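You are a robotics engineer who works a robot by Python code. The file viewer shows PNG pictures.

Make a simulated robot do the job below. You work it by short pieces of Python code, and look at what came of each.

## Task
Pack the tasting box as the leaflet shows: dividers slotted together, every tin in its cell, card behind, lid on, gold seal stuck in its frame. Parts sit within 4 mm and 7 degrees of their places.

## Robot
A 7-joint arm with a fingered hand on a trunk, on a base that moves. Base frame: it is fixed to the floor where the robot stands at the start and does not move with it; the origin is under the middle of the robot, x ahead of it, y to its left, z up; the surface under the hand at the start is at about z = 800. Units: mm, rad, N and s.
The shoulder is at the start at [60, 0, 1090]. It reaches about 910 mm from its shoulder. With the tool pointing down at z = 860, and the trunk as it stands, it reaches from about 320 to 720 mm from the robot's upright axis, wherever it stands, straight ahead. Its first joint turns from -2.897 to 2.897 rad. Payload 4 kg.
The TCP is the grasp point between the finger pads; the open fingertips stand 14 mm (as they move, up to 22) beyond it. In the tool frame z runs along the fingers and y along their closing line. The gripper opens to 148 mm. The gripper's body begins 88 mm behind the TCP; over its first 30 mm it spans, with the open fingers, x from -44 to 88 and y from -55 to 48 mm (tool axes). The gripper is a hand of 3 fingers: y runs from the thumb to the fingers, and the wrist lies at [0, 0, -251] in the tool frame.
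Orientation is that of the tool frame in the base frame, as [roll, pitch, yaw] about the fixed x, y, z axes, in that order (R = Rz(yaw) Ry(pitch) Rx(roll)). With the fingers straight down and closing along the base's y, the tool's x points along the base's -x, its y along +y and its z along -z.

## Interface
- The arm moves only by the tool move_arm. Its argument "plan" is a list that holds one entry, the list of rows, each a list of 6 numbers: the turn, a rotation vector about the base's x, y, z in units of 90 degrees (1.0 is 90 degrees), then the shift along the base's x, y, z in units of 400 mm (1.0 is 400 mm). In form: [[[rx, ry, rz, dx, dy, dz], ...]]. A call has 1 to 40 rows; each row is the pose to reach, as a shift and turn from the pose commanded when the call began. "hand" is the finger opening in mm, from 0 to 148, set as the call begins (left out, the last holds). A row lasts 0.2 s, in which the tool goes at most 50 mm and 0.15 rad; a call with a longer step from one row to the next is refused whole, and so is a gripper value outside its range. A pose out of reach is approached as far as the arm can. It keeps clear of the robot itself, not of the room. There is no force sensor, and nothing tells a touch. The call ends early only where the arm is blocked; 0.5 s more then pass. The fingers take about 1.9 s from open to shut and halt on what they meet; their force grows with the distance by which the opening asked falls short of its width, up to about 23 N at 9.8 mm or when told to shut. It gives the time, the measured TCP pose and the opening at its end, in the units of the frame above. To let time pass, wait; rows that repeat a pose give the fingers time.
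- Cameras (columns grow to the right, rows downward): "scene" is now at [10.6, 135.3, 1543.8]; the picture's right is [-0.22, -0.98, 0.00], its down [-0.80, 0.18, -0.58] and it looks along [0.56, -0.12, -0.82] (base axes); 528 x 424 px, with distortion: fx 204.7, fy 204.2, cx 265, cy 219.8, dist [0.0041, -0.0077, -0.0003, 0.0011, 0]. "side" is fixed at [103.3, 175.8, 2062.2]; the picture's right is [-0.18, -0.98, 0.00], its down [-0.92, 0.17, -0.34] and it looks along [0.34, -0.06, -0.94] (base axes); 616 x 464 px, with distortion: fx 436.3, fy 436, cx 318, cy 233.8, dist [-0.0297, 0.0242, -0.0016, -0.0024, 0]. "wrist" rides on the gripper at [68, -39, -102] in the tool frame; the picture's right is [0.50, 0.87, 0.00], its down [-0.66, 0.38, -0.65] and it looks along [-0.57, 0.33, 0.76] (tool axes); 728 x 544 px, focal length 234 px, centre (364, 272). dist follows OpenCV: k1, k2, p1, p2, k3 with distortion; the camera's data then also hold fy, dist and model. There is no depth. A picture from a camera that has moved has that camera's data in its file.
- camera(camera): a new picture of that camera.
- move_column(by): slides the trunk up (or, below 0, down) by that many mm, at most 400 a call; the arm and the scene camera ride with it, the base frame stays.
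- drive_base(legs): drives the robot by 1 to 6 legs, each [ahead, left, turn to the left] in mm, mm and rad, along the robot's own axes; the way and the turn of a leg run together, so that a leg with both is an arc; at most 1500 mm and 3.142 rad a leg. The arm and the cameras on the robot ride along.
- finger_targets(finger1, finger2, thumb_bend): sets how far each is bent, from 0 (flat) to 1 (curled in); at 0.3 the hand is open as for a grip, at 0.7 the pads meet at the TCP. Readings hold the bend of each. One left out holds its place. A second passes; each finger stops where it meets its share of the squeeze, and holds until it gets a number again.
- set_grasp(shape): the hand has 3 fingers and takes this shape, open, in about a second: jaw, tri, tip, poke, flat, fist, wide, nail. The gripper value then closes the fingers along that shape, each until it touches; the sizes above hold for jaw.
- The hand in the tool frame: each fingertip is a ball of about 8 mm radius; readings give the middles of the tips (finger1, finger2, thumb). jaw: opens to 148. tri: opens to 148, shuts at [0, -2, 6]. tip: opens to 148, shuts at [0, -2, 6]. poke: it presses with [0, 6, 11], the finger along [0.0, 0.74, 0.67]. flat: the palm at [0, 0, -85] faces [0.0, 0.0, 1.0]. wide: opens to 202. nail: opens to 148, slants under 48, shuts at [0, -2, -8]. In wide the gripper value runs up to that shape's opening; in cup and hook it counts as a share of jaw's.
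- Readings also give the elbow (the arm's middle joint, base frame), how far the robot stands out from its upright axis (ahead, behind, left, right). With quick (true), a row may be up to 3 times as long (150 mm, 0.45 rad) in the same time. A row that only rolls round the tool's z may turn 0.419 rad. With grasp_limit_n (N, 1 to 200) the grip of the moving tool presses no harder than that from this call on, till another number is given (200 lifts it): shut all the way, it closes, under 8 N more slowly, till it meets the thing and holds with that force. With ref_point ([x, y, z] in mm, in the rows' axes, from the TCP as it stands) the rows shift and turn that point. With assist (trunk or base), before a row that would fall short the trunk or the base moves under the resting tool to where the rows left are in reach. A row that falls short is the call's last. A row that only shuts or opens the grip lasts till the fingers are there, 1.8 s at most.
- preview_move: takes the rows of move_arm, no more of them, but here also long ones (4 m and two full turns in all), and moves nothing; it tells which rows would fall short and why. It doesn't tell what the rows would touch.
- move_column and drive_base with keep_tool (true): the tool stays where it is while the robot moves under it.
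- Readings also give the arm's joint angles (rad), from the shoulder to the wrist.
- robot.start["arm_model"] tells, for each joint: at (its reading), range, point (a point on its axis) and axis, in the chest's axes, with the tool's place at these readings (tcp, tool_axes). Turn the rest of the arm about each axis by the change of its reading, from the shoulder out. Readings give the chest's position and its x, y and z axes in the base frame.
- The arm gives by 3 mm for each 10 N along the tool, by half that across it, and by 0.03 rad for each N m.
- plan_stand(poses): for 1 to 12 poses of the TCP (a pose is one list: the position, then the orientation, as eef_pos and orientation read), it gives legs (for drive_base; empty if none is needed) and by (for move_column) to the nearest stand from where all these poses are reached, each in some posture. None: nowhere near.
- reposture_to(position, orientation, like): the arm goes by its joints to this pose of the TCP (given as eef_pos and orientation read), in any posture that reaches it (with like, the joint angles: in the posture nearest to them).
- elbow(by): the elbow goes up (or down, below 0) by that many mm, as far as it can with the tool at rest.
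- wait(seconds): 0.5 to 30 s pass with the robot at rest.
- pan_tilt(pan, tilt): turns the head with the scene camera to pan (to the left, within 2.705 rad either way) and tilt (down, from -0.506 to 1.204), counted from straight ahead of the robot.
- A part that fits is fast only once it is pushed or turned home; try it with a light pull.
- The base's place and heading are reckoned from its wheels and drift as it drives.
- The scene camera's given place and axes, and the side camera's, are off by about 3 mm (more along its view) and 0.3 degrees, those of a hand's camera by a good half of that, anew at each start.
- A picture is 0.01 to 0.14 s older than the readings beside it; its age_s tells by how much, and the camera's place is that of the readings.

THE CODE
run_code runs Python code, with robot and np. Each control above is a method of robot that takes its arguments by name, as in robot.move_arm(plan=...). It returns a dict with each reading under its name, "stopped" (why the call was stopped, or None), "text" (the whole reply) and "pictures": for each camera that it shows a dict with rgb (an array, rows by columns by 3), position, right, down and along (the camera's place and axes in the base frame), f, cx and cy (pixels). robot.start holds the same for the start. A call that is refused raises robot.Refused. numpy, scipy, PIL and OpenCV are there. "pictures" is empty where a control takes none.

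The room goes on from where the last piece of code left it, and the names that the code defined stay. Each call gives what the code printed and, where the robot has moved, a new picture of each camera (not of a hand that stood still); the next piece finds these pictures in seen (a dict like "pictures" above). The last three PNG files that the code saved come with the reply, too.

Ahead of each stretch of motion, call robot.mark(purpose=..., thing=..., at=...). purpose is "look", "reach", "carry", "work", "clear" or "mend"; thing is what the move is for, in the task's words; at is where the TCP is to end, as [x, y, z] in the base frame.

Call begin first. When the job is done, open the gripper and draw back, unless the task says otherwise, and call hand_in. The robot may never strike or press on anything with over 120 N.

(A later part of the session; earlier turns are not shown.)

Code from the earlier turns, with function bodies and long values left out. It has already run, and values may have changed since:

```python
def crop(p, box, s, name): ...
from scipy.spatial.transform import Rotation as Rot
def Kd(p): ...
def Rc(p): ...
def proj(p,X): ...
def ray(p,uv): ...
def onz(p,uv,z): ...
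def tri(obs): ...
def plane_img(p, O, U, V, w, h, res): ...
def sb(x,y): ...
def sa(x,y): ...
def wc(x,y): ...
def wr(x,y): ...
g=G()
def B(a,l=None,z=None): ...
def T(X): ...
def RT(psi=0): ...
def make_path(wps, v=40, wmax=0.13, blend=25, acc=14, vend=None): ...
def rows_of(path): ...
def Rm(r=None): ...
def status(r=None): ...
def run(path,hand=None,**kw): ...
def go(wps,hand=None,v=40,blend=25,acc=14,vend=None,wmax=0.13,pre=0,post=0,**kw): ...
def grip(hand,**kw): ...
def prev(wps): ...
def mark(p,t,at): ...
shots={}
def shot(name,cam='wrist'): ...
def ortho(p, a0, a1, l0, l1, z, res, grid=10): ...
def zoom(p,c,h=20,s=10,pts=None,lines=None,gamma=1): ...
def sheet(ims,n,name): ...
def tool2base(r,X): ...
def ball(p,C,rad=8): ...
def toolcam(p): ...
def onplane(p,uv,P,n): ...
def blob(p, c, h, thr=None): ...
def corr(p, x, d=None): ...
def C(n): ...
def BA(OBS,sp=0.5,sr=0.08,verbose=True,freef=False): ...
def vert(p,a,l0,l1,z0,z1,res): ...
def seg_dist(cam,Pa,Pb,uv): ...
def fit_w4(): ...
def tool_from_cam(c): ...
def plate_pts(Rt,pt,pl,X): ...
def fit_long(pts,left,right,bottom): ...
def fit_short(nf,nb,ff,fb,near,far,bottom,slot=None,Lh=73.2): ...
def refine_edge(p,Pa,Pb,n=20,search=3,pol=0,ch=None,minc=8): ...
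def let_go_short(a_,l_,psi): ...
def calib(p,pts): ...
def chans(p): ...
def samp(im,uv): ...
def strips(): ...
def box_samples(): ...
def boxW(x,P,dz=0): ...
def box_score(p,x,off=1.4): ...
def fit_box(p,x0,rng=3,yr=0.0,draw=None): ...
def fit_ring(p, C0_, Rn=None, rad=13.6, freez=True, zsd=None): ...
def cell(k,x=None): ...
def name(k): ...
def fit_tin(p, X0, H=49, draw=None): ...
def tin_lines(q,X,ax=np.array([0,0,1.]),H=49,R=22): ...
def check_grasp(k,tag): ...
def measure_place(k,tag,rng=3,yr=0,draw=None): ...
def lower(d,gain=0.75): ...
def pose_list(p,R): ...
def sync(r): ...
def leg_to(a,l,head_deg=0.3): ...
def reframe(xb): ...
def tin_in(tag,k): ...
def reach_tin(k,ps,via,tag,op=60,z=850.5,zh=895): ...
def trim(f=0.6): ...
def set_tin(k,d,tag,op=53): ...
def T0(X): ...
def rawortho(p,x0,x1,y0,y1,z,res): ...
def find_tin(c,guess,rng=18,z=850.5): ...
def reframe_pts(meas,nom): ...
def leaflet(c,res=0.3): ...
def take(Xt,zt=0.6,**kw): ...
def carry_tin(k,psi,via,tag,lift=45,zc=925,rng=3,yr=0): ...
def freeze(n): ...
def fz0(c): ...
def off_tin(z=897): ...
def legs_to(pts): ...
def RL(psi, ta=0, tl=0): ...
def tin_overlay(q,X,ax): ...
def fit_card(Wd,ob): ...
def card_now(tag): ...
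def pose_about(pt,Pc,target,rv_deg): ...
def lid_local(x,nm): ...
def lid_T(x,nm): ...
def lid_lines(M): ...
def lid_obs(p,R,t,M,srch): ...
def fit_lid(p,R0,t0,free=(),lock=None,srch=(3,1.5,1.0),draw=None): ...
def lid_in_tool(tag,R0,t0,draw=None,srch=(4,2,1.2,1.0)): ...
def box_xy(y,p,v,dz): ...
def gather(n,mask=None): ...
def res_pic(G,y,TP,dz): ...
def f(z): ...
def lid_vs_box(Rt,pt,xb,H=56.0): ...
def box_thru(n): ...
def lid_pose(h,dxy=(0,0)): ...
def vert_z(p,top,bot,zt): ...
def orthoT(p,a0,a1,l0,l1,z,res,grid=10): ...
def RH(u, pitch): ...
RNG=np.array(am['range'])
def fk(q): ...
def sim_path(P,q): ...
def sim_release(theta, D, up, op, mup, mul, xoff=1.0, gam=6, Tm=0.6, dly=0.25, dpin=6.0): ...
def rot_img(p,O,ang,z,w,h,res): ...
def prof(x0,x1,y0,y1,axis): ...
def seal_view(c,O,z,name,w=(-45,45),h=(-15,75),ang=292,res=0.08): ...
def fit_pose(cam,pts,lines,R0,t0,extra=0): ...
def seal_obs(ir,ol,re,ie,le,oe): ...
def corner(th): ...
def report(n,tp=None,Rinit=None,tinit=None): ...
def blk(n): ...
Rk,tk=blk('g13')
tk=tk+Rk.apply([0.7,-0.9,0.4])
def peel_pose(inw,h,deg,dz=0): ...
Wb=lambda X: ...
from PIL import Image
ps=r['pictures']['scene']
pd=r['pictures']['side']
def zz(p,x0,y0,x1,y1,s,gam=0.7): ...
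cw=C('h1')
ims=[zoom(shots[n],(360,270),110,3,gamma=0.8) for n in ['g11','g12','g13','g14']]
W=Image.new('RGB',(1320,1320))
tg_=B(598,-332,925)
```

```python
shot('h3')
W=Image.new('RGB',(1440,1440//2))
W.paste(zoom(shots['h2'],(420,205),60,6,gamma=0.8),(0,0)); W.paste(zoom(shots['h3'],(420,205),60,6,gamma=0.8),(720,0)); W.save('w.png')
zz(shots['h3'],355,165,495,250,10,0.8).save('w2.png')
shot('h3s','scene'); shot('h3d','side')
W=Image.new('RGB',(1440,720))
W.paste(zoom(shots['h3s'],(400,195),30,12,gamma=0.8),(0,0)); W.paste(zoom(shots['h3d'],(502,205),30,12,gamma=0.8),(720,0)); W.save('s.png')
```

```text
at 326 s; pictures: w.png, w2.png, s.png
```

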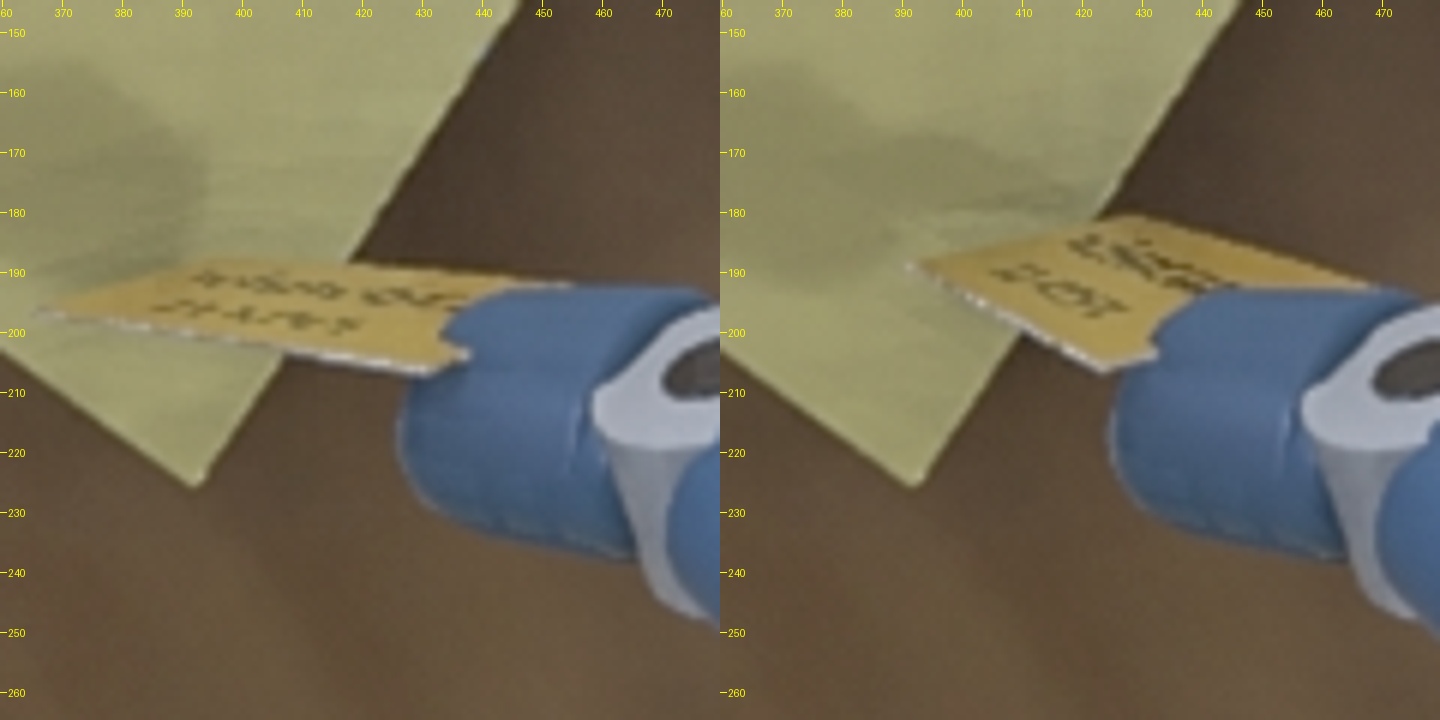

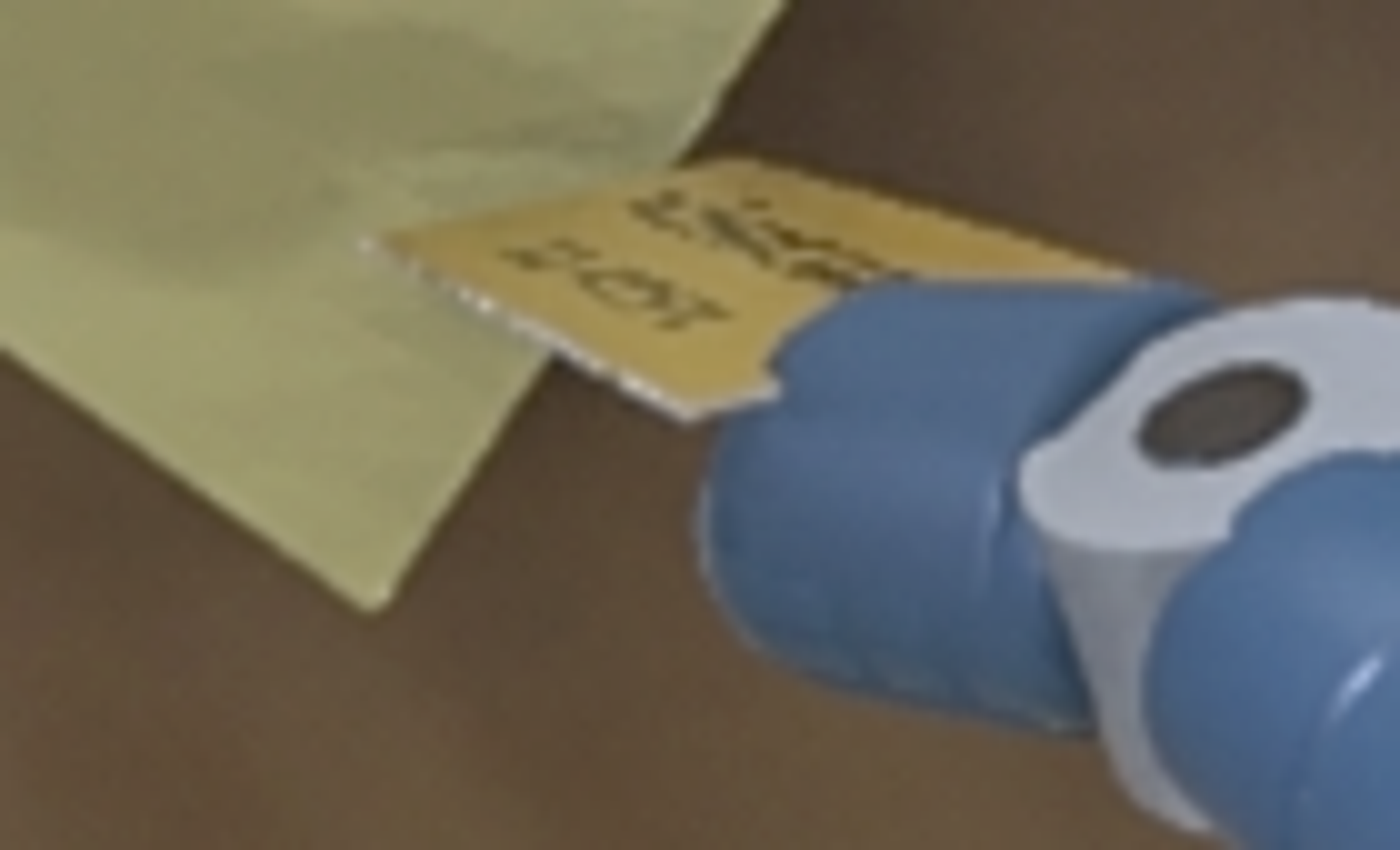

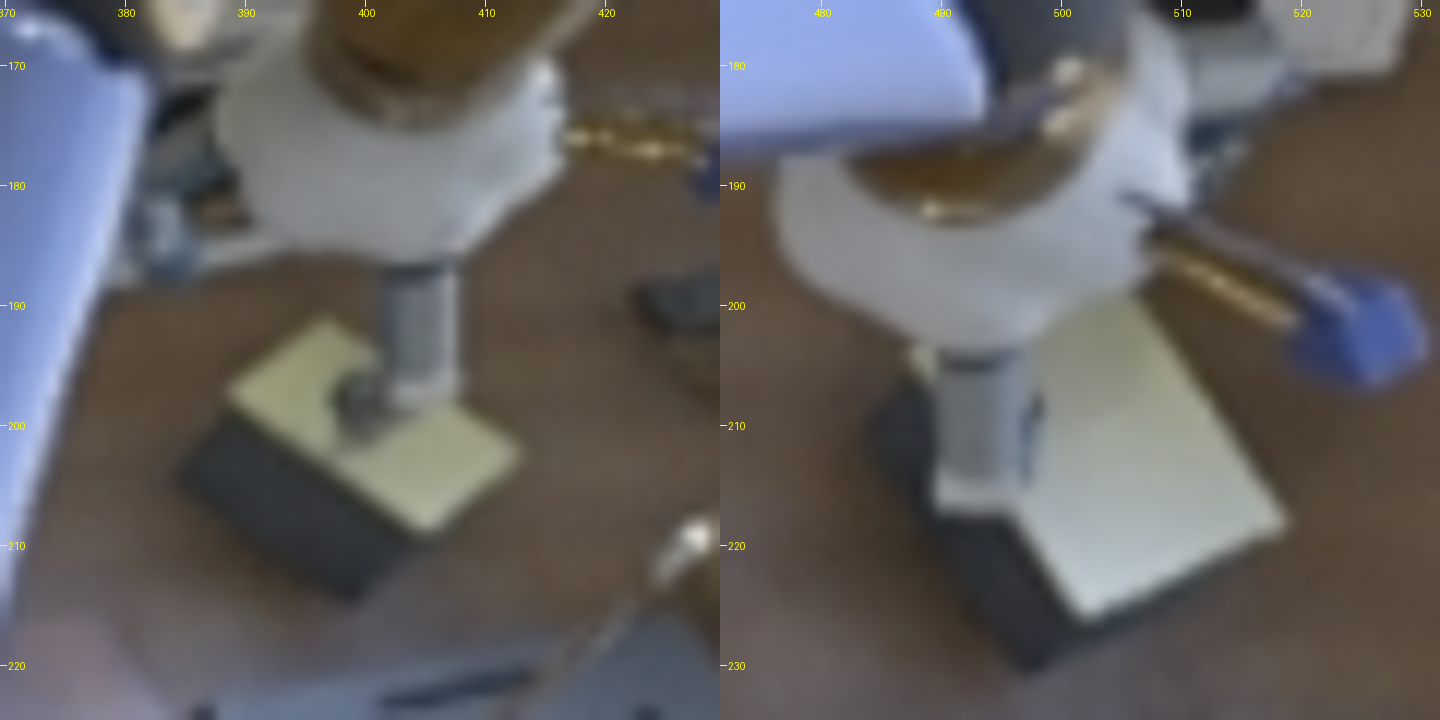

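```python
shot('h4')
zoom(shots['h4'],(420,205),60,10,gamma=0.8).save('w.png')
```

```text
at 326 s; pictures: w.png
```

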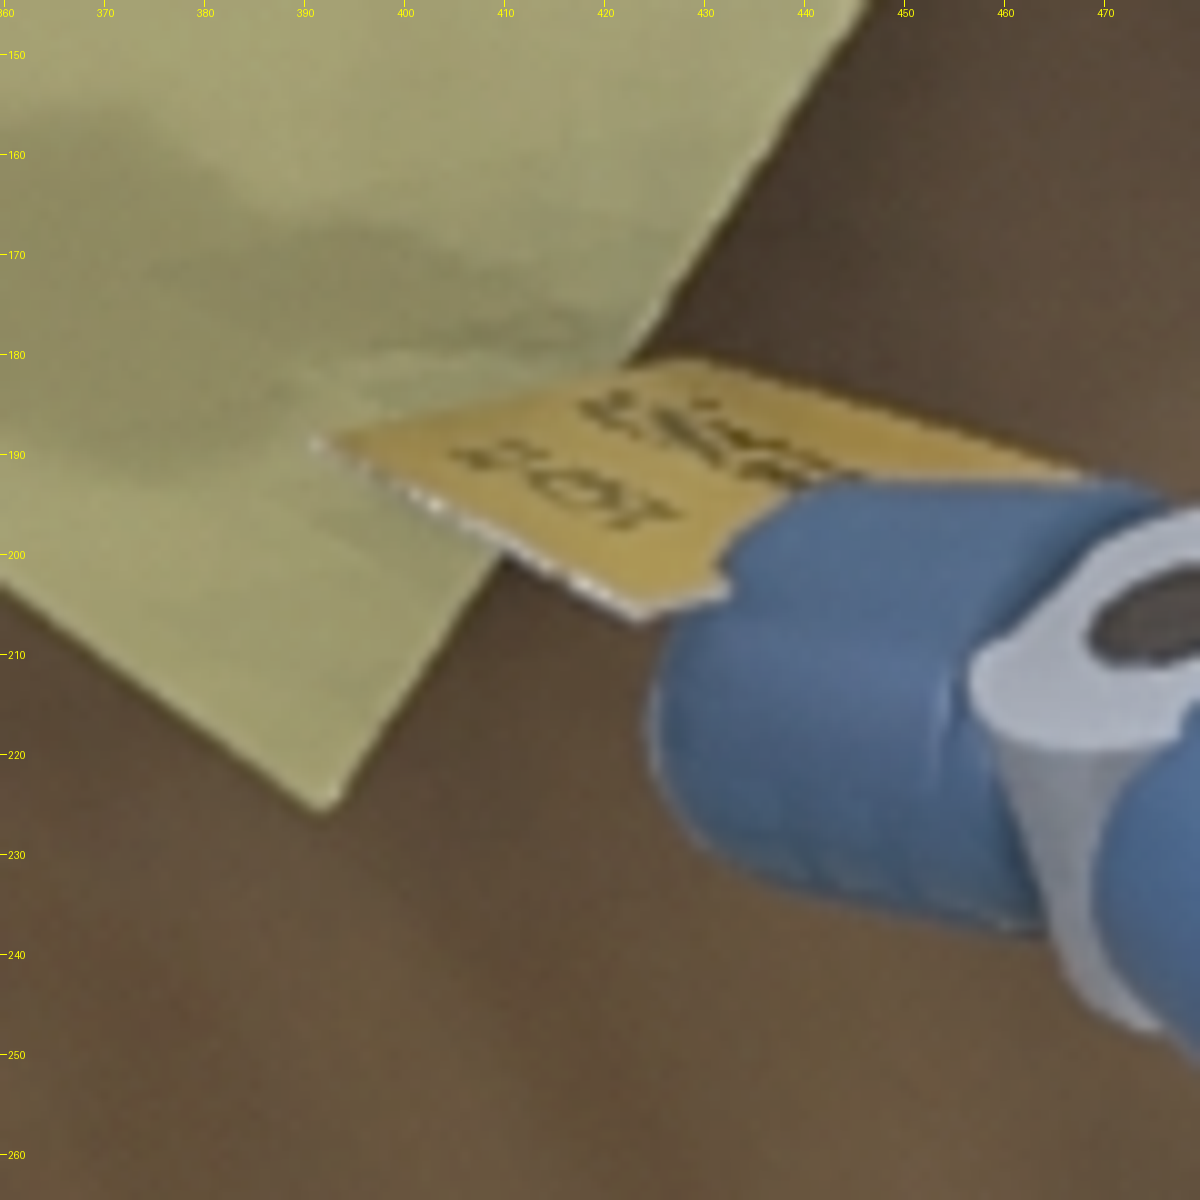

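```python
FL,FR_,TL,TR=[np.array(v,float) for v in [(-25,-13,0),(25,-13,0),(-25,13,0),(25,13,0)]]
def seal_fit(cam,pts,lines,starts=30):
    best=[]
    rs=np.random.RandomState(0)
    uv=np.mean([p[1] for p in pts],0)
    for i in range(starts):
        R0=Rot.random(random_state=rs); t0=cam['position']+ray(cam,uv).ravel()*140 if True else None
        try:
            R,t,res,sd=fit_pose(cam,pts,lines,R0,t0)
        except Exception as e: continue
        if R.apply([0,0,1])@(cam['position']-t)<0: continue
        if not any(np.degrees((R*b[1].inv()).magnitude())<3 for b in best): best.append((float((res**2).sum()),R,t,res,sd))
    best.sort(key=lambda b:b[0]); return best
c=C('h4'); Rt_,pt_=tool_from_cam(c)
SF={}
SF['h4']=([(FL,(390.3,188.3)),(FR_,(423.5,205.7)),(TL,(427.5,179.8))],[(TL,TR,[(440,182.7),(450,186),(460,189.3),(467,191.8)]),(FR_,TR,[(432,203)]),(FL,TL,[(405,185),(415,182.7)])])
SF['h2']=([(FL,(364.5,196.5)),(FR_,(431.5,206.3)),(TL,(393,187.3))],[(TL,TR,[(420,188.2),(440,190.0),(453,191.7)]),(FR_,TR,[(438,203)])])
for n in ['h4','h2']:
  c=C(n); Rt_,pt_=tool_from_cam(c)
  for b in seal_fit(c,*SF[n])[:2]:
    _,R,t,res,sd=b
    print(n,b[0],res,sd)
    for nm,X in zip(['FL','FR','TL','TR'],[FL,FR_,TL,TR]):
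        Wp=R.apply(X)+t; print('  ',nm,T(Wp),'tool',np.round(Rt_.inv().apply(Wp-pt_),1))
    print('   normal T',np.round(R.apply([0,0,1])@g.W,2),'tool',np.round((Rt_.inv()*R).apply([0,0,1]),2),'x tool',np.round((Rt_.inv()*R).apply([1,0,0]),2))
    f1=Rt_.apply(g.last['fingertips'][0])+pt_
    print('   f1 T',T(f1),'in seal frame',np.round(R.inv().apply(f1-t),1))
```

```text
h4 1.03 [ 0.2 -0.1 -0.1 -0.2  0.  -0.2 -0.6 -0.3  0.1  0.5 -0.4  0.1  0.1] [0.4 0.1 2.  0.3 0.4 0.5]
   FL [ 582.  -357.9  879.4] tool [24.8  4.1 50. ]
   FR [ 559.9 -339.6  920.3] tool [39.   8.2  2.2]
   TL [ 562.1 -349.5  864.9] tool [40.3 24.  56.3]
   TR [ 540.  -331.1  905.9] tool [54.4 28.1  8.5]
   normal T [-0.47 -0.87  0.14] tool [ 0.75 -0.64  0.17] x tool [ 0.28  0.08 -0.96]
   f1 T [ 557.  -330.   911.3] in seal frame [22.4 -2.7 -8.2]
h4 61.85000000000001 [-1.4  3.6  3.2 -3.2  1.  -2.9  0.5 -0.8 -2.  -2.6  2.1 -0.7  0.7] [0.4 0.1 1.7 0.4 0.6 0.3]
   FL [ 580.  -355.8  892. ] tool [25.9  0.8 37.5]
   FR [ 573.7 -335.8  846.6] tool [24.5 39.8 68.8]
   TL [ 555.4 -349.8  898.1] tool [46.8 11.  25.8]
   TR [ 549.1 -329.9  852.6] tool [45.3 50.  57. ]
   normal T [0.3  0.89 0.35] tool [-0.6   0.49 -0.64] x tool [-0.03  0.78  0.63]
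   f1 T [ 557.  -330.   911.3] in seal frame [-29.3  19.1  22.7]
h2 1.2500000000000002 [-0.1  0.3  0.  -0.2  0.1 -0.7 -0.6 -0.4  0.3 -0. ] [0.5 0.2 1.7 0.5 0.5 0.7]
   FL [ 594.3 -361.8  894.4] tool [14.9 -9.9 40.2]
   FR [ 557.5 -337.1  917.5] tool [40.4 12.3  3.4]
   TL [ 582.4 -358.3  871.6] tool [24.7  7.1 57.2]
   TR [ 545.5 -333.6  894.7] tool [50.2 29.2 20.4]
   normal T [-0.5  -0.86  0.13] tool [ 0.77 -0.61  0.17] x tool [ 0.51  0.44 -0.74]
   f1 T [ 557.1 -330.   911.3] in seal frame [25.9 -6.4 -6.7]
h2 15.409999999999998 [-0.1  1.8  0.4 -1.9  0.2 -2.3 -0.3 -1.2 -1.2  0.3] [0.4 0.1 1.3 0.4 0.5 0.3]
   FL [ 586.2 -359.   914.3] tool [ 21.5 -13.9  19.9]
   FR [ 565.3 -334.6  876. ] tool [32.1 30.4 40.7]
   TL [ 564.9 -354.7  928.6] tool [39.9 -9.8  2. ]
   TR [ 544.  -330.3  890.3] tool [50.4 34.4 22.7]
   normal T [0.4  0.86 0.33] tool [-0.68  0.44 -0.59] x tool [0.21 0.88 0.42]
   f1 T [ 557.1 -330.   911.3] in seal frame [ 3.6 13.9 12.4]
at 326 s; pictures: none, as the robot has not moved
```

```python
def ballc(c,X,r=8):
    d=X-c['position'];d/=np.linalg.norm(d);u=np.cross(d,[0,0,1.]);u/=np.linalg.norm(u);v=np.cross(d,u)
    th=np.linspace(0,2*np.pi,40)
    return proj(c,X+r*(np.outer(np.cos(th),u)+np.outer(np.sin(th),v)))
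c=C('h4'); Rt_,pt_=tool_from_cam(c)
b=seal_fit(c,*SF['h4'])[0]; Rs4,ts4=b[1],b[2]
tipsT=[Rt_.apply(x)+pt_ for x in g.last['fingertips']]
ls=[ballc(c,x) for x in tipsT]+[proj(c,Rs4.apply([FL,FR_,TR,TL,FL])+ts4)]
zoom(c,(440,210),55,11,gamma=0.7,lines=ls).save('w.png')
W=Image.new('RGB',(1440,1440))
for i,n in enumerate(['g9','g11','g12','g13']):
    c=C(n); R_,p_=tool_from_cam(c)
    W.paste(zoom(c,(360,250),60,6,gamma=0.7,lines=[ballc(c,R_.apply(x)+p_) for x in shots[n]['read']['fingertips']]),((i%2)*720,(i//2)*720))
W.save('w2.png')
```

```text
at 326 s; pictures: w.png, w2.png
```

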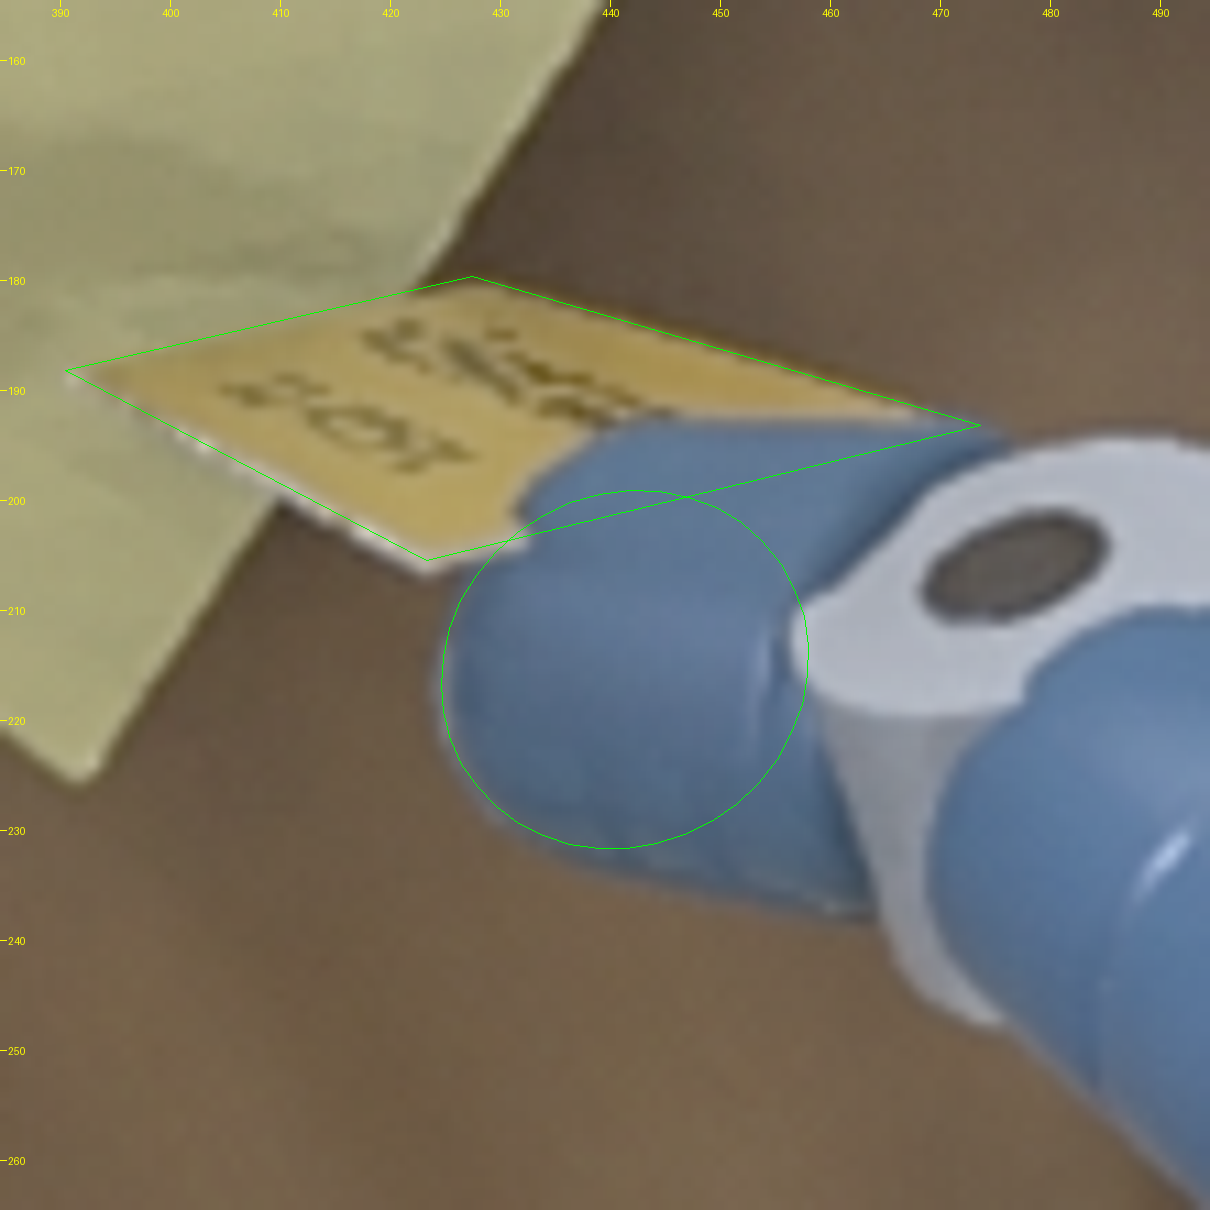

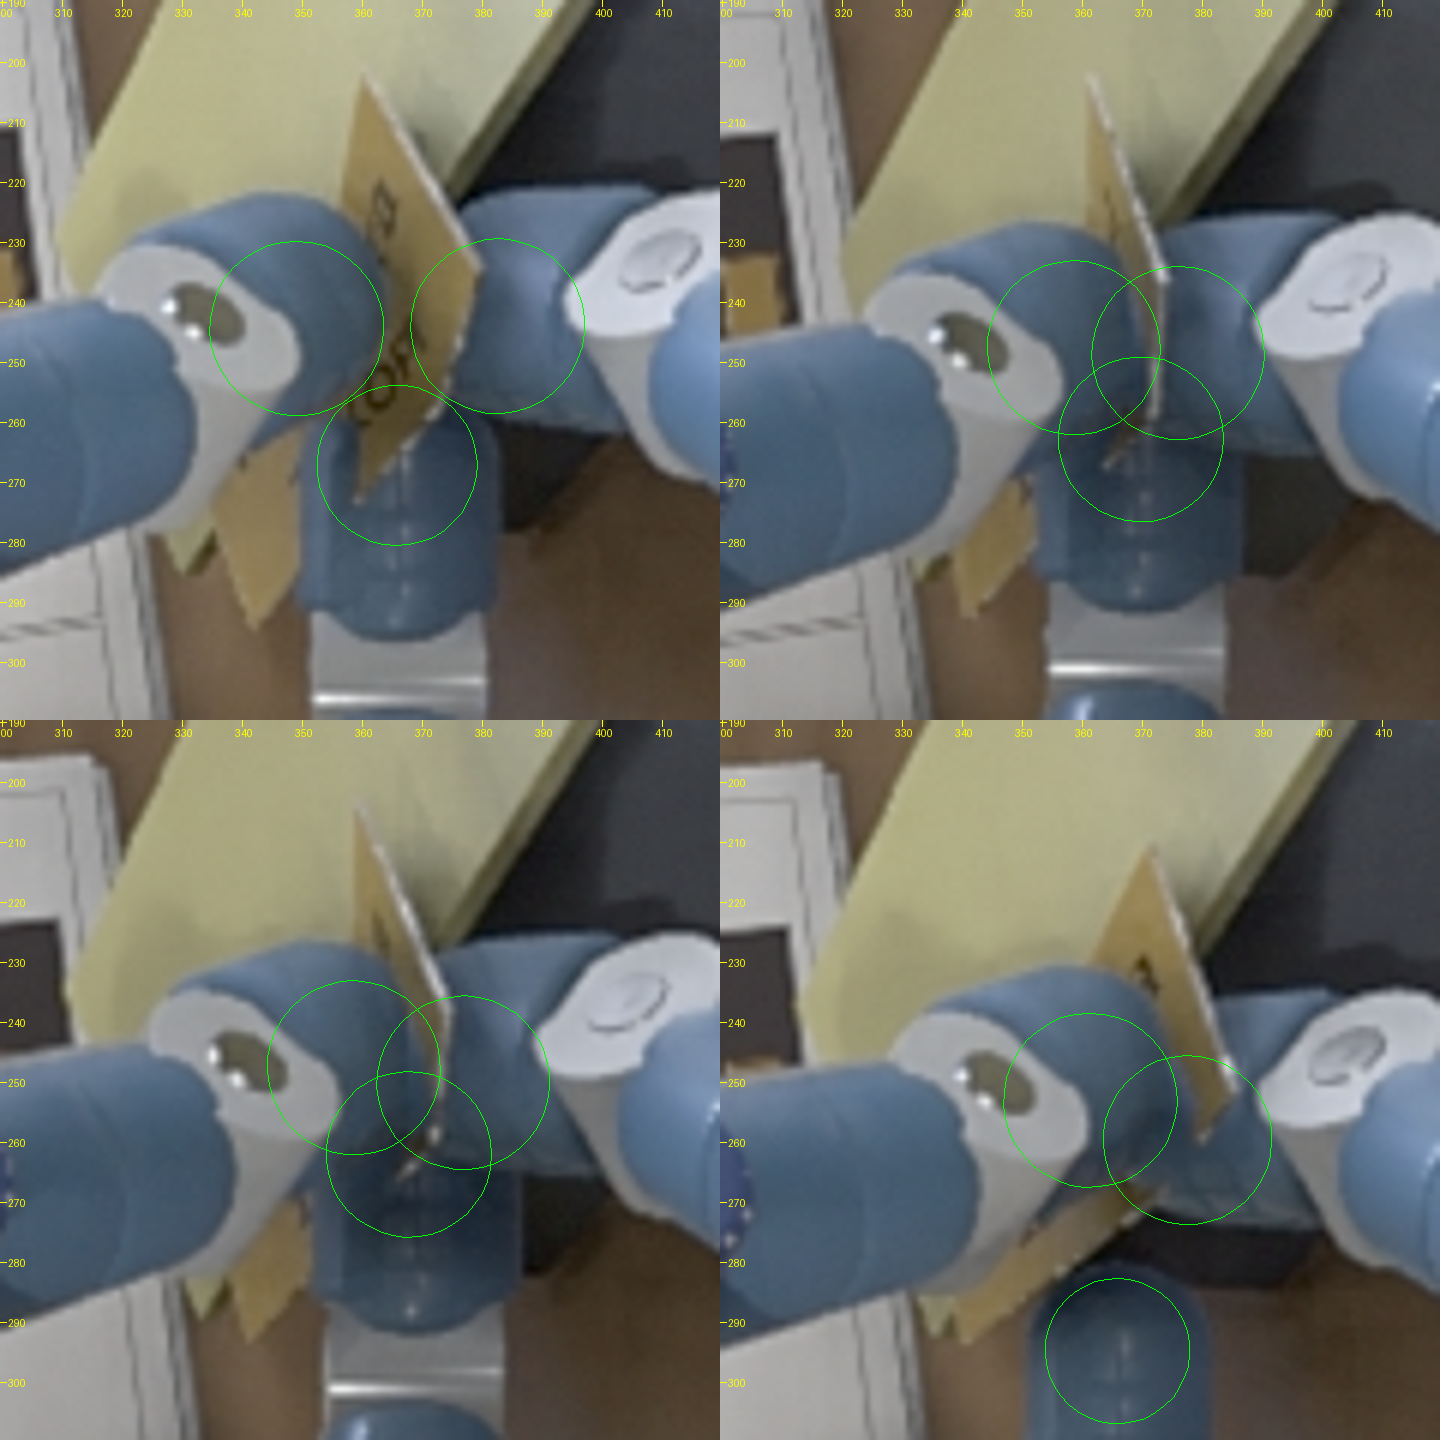

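```python
r=robot.wait(seconds=5); g.last=r; status(r)
shot('h5')
W=Image.new('RGB',(1440,720))
W.paste(zoom(shots['h4'],(425,200),45,8,gamma=0.8),(0,0)); W.paste(zoom(shots['h5'],(425,200),45,8,gamma=0.8),(720,0)); W.save('w.png')
```

```text
t 330.7 T [ 598.8 -332.5  925.8] err [ 0.8 -0.5  0.8] rot err deg [0.27 0.35 0.15] open 69.6 stop None
  tips [[37.1, 21.4, 5.7], [-36.8, 21.9, 5.6], [-0.6, -43.1, 6.0]] q [0.438, 0.953, -0.726, 1.29, -2.496, -0.667, -0.019] chest [159.0, 177.3, 1088.1]
at 331 s; pictures: scene, wrist, side, w.png
```

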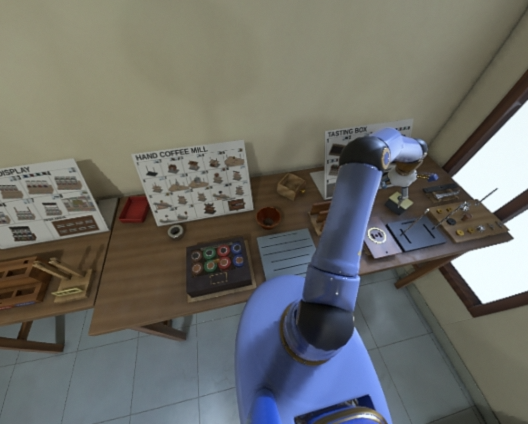

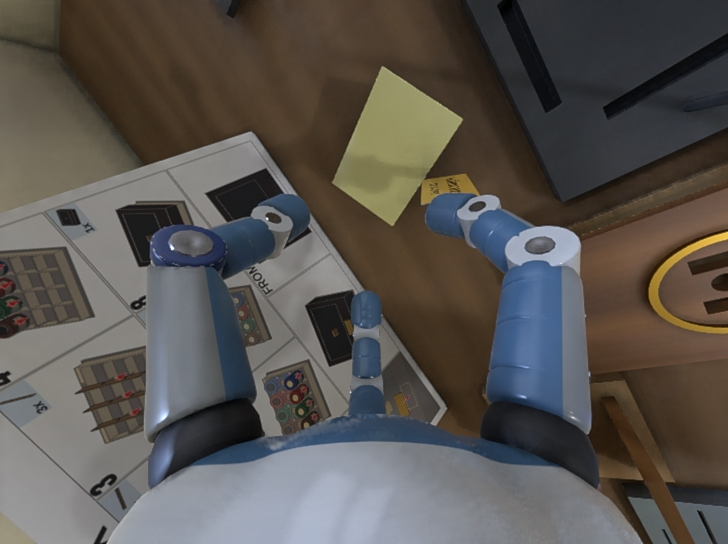

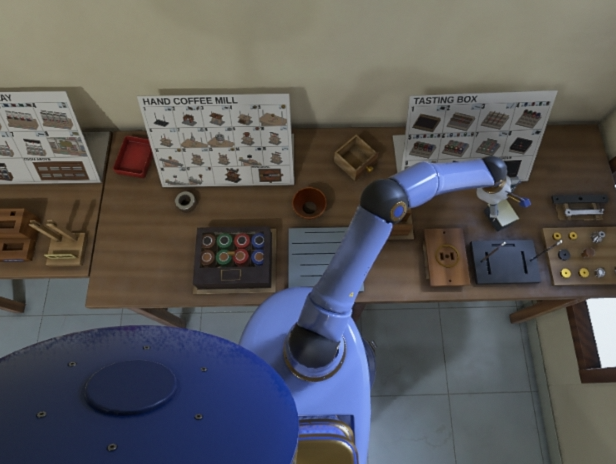

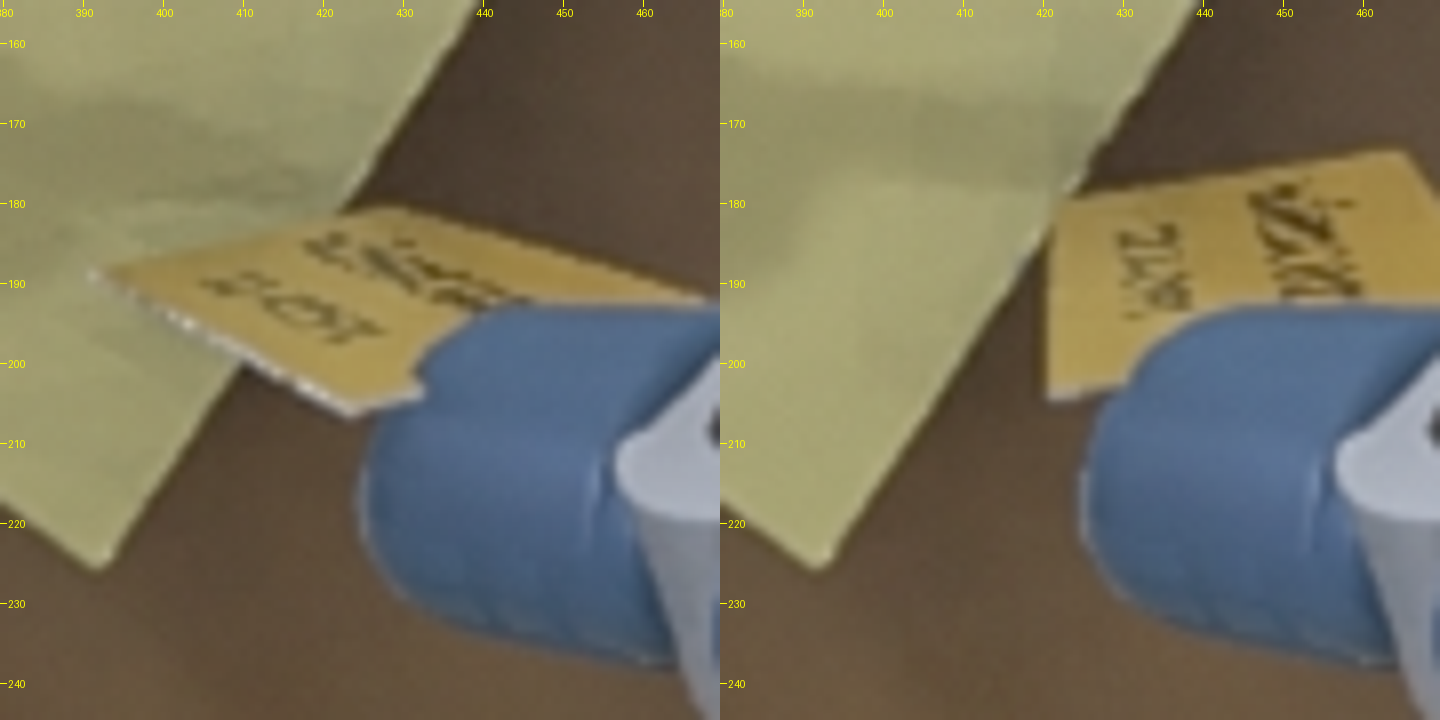

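```python
zoom(shots['h5'],(450,195),40,14,gamma=0.8).save('w.png')
SF['h5']=([(FL,(420.5,179.3)),(FR_,(420.3,204.0)),(TL,(465,173.2))],[(TL,TR,[(469.5,179.5),(479,193)]),(FR_,TR,[(430,202.3)]),(FL,TL,[(435,177.4),(450,175.2)])])
def seal_rep(n,k=1):
  c=C(n); Rt_,pt_=tool_from_cam(c); out=seal_fit(c,*SF[n])
  for b in out[:k]:
    _,R,t,res,sd=b
    print(n,round(b[0],1),res,sd)
    for nm,X in zip(['FL','FR','TL','TR'],[FL,FR_,TL,TR]):
        Wp=R.apply(X)+t; print('  ',nm,T(Wp),'tool',np.round(Rt_.inv().apply(Wp-pt_),1))
    print('   normal T',np.round(R.apply([0,0,1])@g.W,2),'tool',np.round((Rt_.inv()*R).apply([0,0,1]),2),'x tool',np.round((Rt_.inv()*R).apply([1,0,0]),2),'up in seal',np.round(R.inv().apply([0,0,1]),2))
    f1=Rt_.apply(shots[n]['read']['fingertips'][0])+pt_
    print('   f1 T',T(f1),'in seal frame',np.round(R.inv().apply(f1-t),1))
  return out[0][1],out[0][2]
Rs5,ts5=seal_rep('h5',2)
```

```text
h5 0.3 [ 0.2  0.  -0.1 -0.3 -0.2 -0.  -0.1  0.2 -0.3  0.1 -0. ] [0.2 0.1 1.2 0.2 0.3 0.7]
   FL [ 564.  -351.8  874.5] tool [39.5 17.1 49. ]
   FR [ 560.2 -341.2  923.3] tool [39.4  5.5  0.3]
   TL [ 541.1 -340.2  870.2] tool [56.6 36.2 44.4]
   TR [ 537.3 -329.5  918.9] tool [56.5 24.5 -4.3]
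   normal T [-0.47 -0.87  0.15] tool [ 0.75 -0.64  0.15] x tool [-0.   -0.23 -0.97] up in seal [ 0.97 -0.17  0.15]
   f1 T [ 558.  -329.3  911.3] in seal frame [ 16.1  -3.8 -11.1]
h5 222.9 [ -3.7  -0.7   6.9  -0.2   6.5   0.9   1.  -10.7  -1.4   0.3  -0.7] [0.2 0.1 1.1 0.5 0.5 0.4]
   FL [ 559.9 -352.3  904. ] tool [43.6  4.9 22.2]
   FR [ 571.4 -335.4  858.3] tool [26.6 35.7 57.8]
   TL [ 537.3 -339.4  903.1] tool [60.  23.4 14.1]
   TR [ 548.8 -322.5  857.4] tool [43.  54.1 49.6]
   normal T [0.44 0.8  0.41] tool [-0.7   0.34 -0.63] x tool [-0.34  0.62  0.71] up in seal [-0.91 -0.03  0.41]
   f1 T [ 558.  -329.3  911.3] in seal frame [-24.4  -0.2  20.5]
at 331 s; pictures: w.png
```

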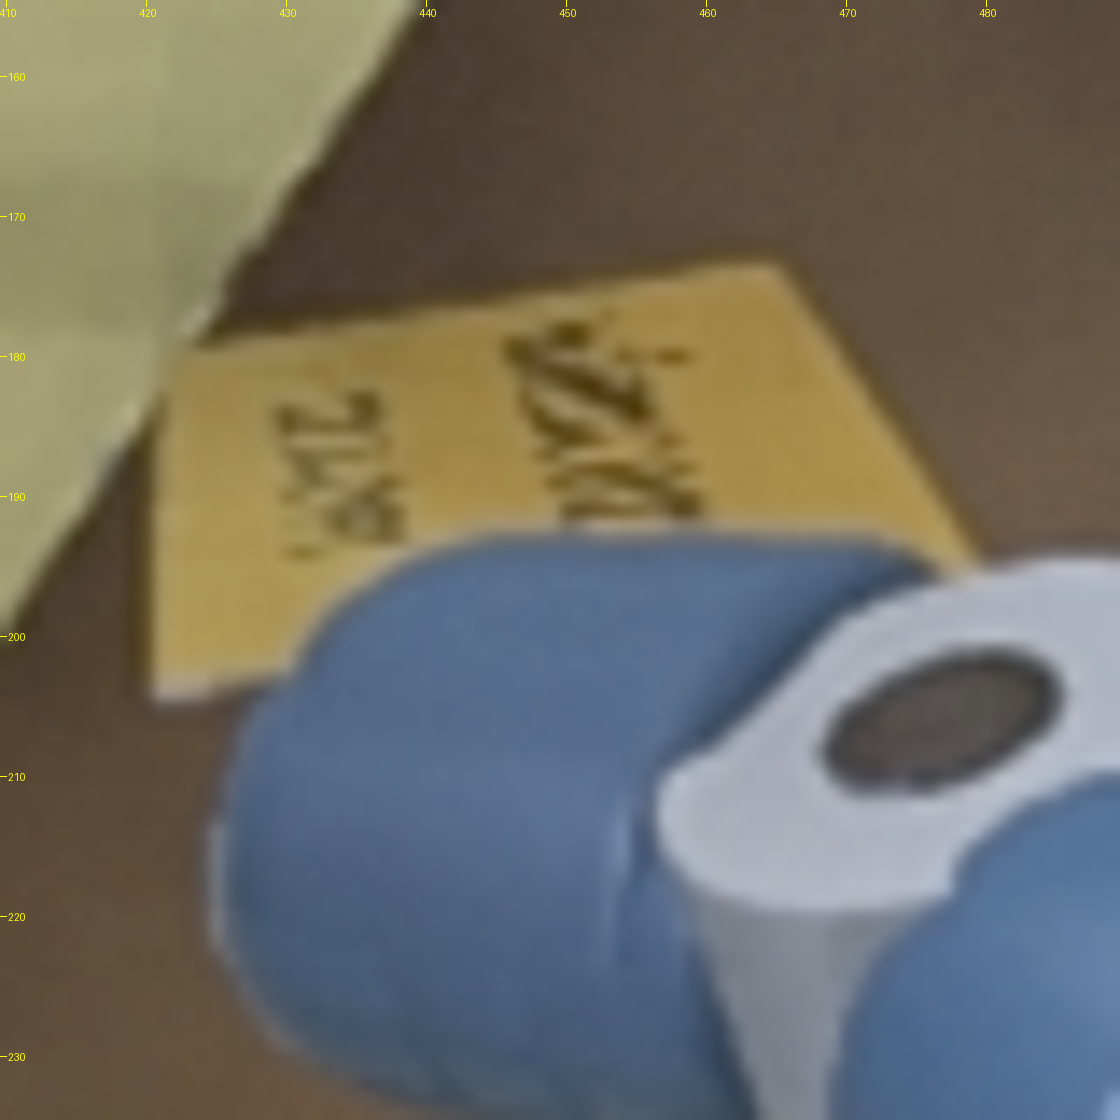

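```python
print(RNG)
def RLAY(theta,nh=(0.6,-0.8),head=90):
    u=head+np.degrees(np.arctan2(nh[0],-nh[1]))
    h_=np.radians(head); ax_=g.W@np.array([np.sin(h_),-np.cos(h_),0])
    return Rot.from_rotvec(np.radians(theta)*ax_)*RH(u,90)
R_=RLAY(30); print('z',np.round(R_.apply([0,0,1])@g.W,2),'nh',np.round(R_.apply([0.6,-0.8,0])@g.W,2))
wps=[(B(600,-300,975),RH(298,70)),(B(600,-100,985),RH(345,85)),(B(580,150,985),RH(55,88)),(B(525,400,960),RLAY(30))]
r=prev(wps)
```

```text
[[-2.86234  2.86234]
 [-1.46608  2.05949]
 [-2.56563  2.56563]
 [ 0.03491  2.56563]
 [-2.86234  2.86234]
 [-2.00713  2.00713]
 [-3.00197  3.00197]]
z [ 0.    0.5  -0.87] nh [0.   0.87 0.5 ]
would fall short: row 28, 29, 30, 31 (row 28: joint 6, 7 at its end (1 is at the shoulder); short by 3.0 mm and 0.436 rad; another posture of the arm reaches the last pose; with assist the robot looks for a place from which the rows are in reach)
fingertips at the last pose, as now bent (base frame): [[634.0, 316.0, 958.0], [569.0, 288.0, 937.0], [570.0, 353.0, 973.0]]
at 331 s; pictures: scene, wrist, side
```

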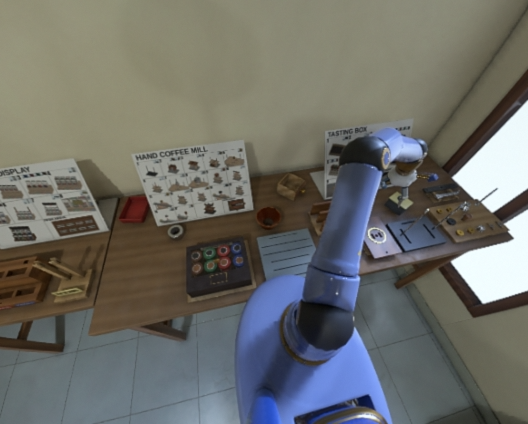

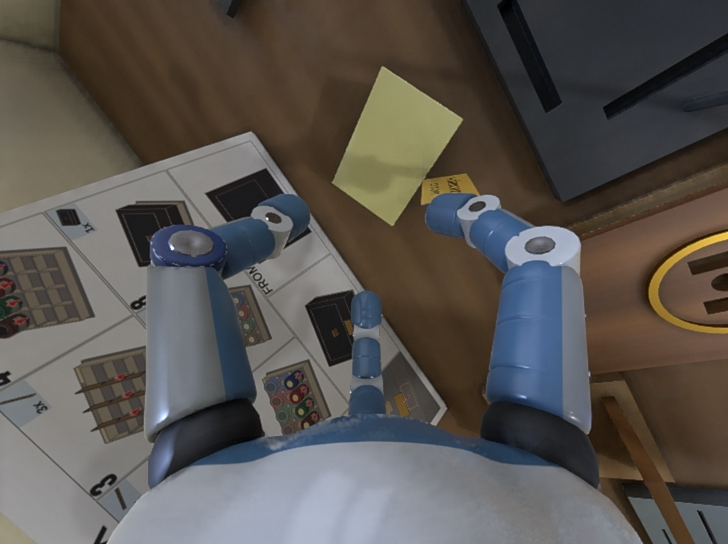

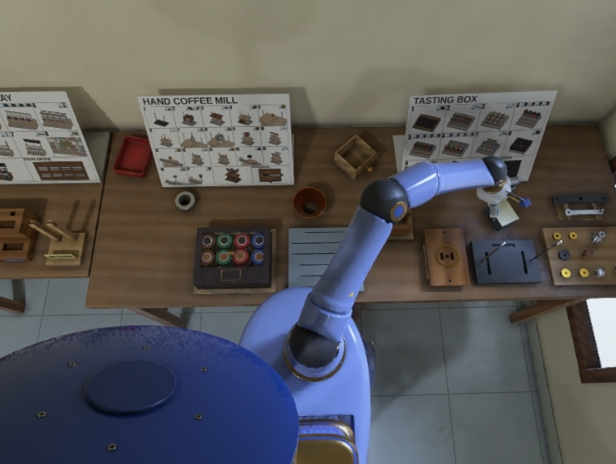

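```python
q_now=np.array(g.last['joint angles'])
np.set_printoptions(linewidth=160,suppress=True)
def show(wps,step=3,q0=None):
    P=make_path(wps); Q=sim_path(P,q_now if q0 is None else q0)
    for i in list(range(0,len(P),step))+[len(P)-1]: print(i,T(P[i][0]),np.round(Q[i],2))
    return Q
Q=show(wps)
print()
wps2=[(B(600,-300,975),RH(285,72)),(B(600,-100,985),RH(240,90)),(B(580,150,985),RH(180,88)),(B(525,400,960),RLAY(30))]
Q=show(wps2)
```

```text
0 [ 598.3 -327.5  932.1] [ 0.44  0.93 -0.72  1.3  -2.5  -0.68 -0.04]
3 [ 600.  -266.1  976.7] [ 0.41  0.79 -0.68  1.33 -2.59 -0.89 -0.22]
6 [ 600.  -177.1  981.1] [ 0.32  0.65 -0.61  1.5  -2.68 -0.94 -0.47]
9 [599.1 -89.7 985. ] [ 0.23  0.54 -0.54  1.62 -2.78 -1.   -0.67]
12 [592.9 -11.5 985. ] [ 0.13  0.41 -0.46  1.79 -2.87 -0.94 -0.87]
15 [586.7  66.6 985. ] [ 0.03  0.32 -0.36  1.91 -2.95 -0.9  -1.04]
18 [580.2 144.5 984.8] [-0.07  0.26 -0.26  1.98 -3.01 -0.9  -1.19]
21 [565.3 216.9 978.3] [-0.07  0.19 -0.13  2.11 -2.88 -0.79 -1.53]
24 [549.5 288.6 971.1] [-0.05  0.17 -0.01  2.19 -2.68 -0.73 -1.94]
27 [533.7 360.3 964. ] [-0.04  0.21  0.12  2.22 -2.47 -0.7  -2.36]
30 [525. 400. 960.] [-0.04  0.26  0.2   2.2  -2.39 -0.7  -2.57]
30 [525. 400. 960.] [-0.04  0.26  0.2   2.2  -2.39 -0.7  -2.57]

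0 [ 598.3 -327.4  932.2] [ 0.43  0.94 -0.74  1.29 -2.5  -0.7   0.  ]
3 [ 600.  -264.2  976.8] [ 0.33  0.9  -0.85  1.22 -2.55 -1.04  0.33]
6 [ 600.  -172.6  981.4] [ 0.14  0.83 -0.93  1.37 -2.53 -1.17  0.72]
9 [598.5 -81.  985. ] [-0.07  0.75 -1.02  1.55 -2.48 -1.22  1.11]
12 [591.1  11.1 985. ] [-0.4   0.7  -1.17  1.76 -2.46 -1.17  1.59]
15 [583.7 103.2 985. ] [-0.73  0.71 -1.32  1.89 -2.41 -1.18  2.09]
18 [570.1 195.2 980.5] [-0.95  0.75 -1.39  1.95 -2.31 -1.29  2.54]
21 [549.8 287.3 971.3] [-1.09  0.74 -1.39  2.04 -2.13 -1.37  2.89]
24 [530.2 376.2 962.4] [-1.26  0.73 -1.38  2.17 -1.89 -1.34  3.21]
26 [525. 400. 960.] [-1.31  0.72 -1.37  2.2  -1.81 -1.32  3.3 ]
at 331 s; pictures: none, as the robot has not moved
```

```python
pF,RF=B(520,405,965),RLAY(30)
qF=sim_path([(pF,RF)]*6,[0.2,0.2,0.0,2.2,0.75,0.7,0.57])[-1]; print(np.round(qF,2))
q1_=sim_path(make_path([(B(600,-300,980),RH(291,63))]),q_now)[-1]; print(np.round(q1_,2))
def jwps(qa,qb,n=14):
    out=[]
    for s_ in np.linspace(0,1,n+1)[1:]:
        p_,R_,pts,_=fk(qa+(qb-qa)*s_); out.append((p_,R_))
    return out
J=jwps(q1_,qF)
for p_,R_ in J: print(T(p_),np.round(R_.apply([0,0,1])@g.W,2),'n',np.round(R_.apply([0.75,-0.64,0.16])@g.W,2))
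```

```text
[-0.04  0.24  0.22  2.21  0.75  0.7   0.59]
[ 0.33  0.83 -0.8   1.38 -2.55 -0.71  0.02]
[ 661.4 -263.5  981.8] [ 0.36 -0.38 -0.85] n [-0.56 -0.82 -0.06]
[ 710.8 -228.7  992.4] [ 0.52 -0.35 -0.78] n [-0.62 -0.73 -0.29]
[ 747.  -196.5 1005.6] [ 0.62 -0.34 -0.7 ] n [-0.64 -0.58 -0.5 ]
[ 770.  -166.1 1016.1] [ 0.68 -0.35 -0.64] n [-0.62 -0.39 -0.68]
[ 781.1 -135.4 1020.1] [ 0.7  -0.37 -0.61] n [-0.57 -0.16 -0.81]
[ 782.  -101.5 1016. ] [ 0.68 -0.38 -0.62] n [-0.5   0.08 -0.86]
[ 773.9  -61.5 1004.1] [ 0.65 -0.37 -0.67] n [-0.43  0.33 -0.84]
[757.9 -13.1 986.9] [ 0.59 -0.33 -0.73] n [-0.35  0.56 -0.75]
[734.3  44.4 967.8] [ 0.52 -0.25 -0.81] n [-0.27  0.75 -0.6 ]
[703.3 110.5 950.9] [ 0.44 -0.14 -0.89] n [-0.18  0.89 -0.41]
[665.3 183.1 939.8] [ 0.34  0.   -0.94] n [-0.1   0.97 -0.2 ]
[621.1 258.9 937.6] [ 0.23  0.17 -0.96] n [-0.    1.    0.01]
[571.9 334.1 945.9] [ 0.11  0.34 -0.93] n [0.1  0.97 0.19]
[520. 405. 965.] [ 0.    0.5  -0.87] n [0.22 0.91 0.34]
at 331 s; pictures: none, as the robot has not moved
```

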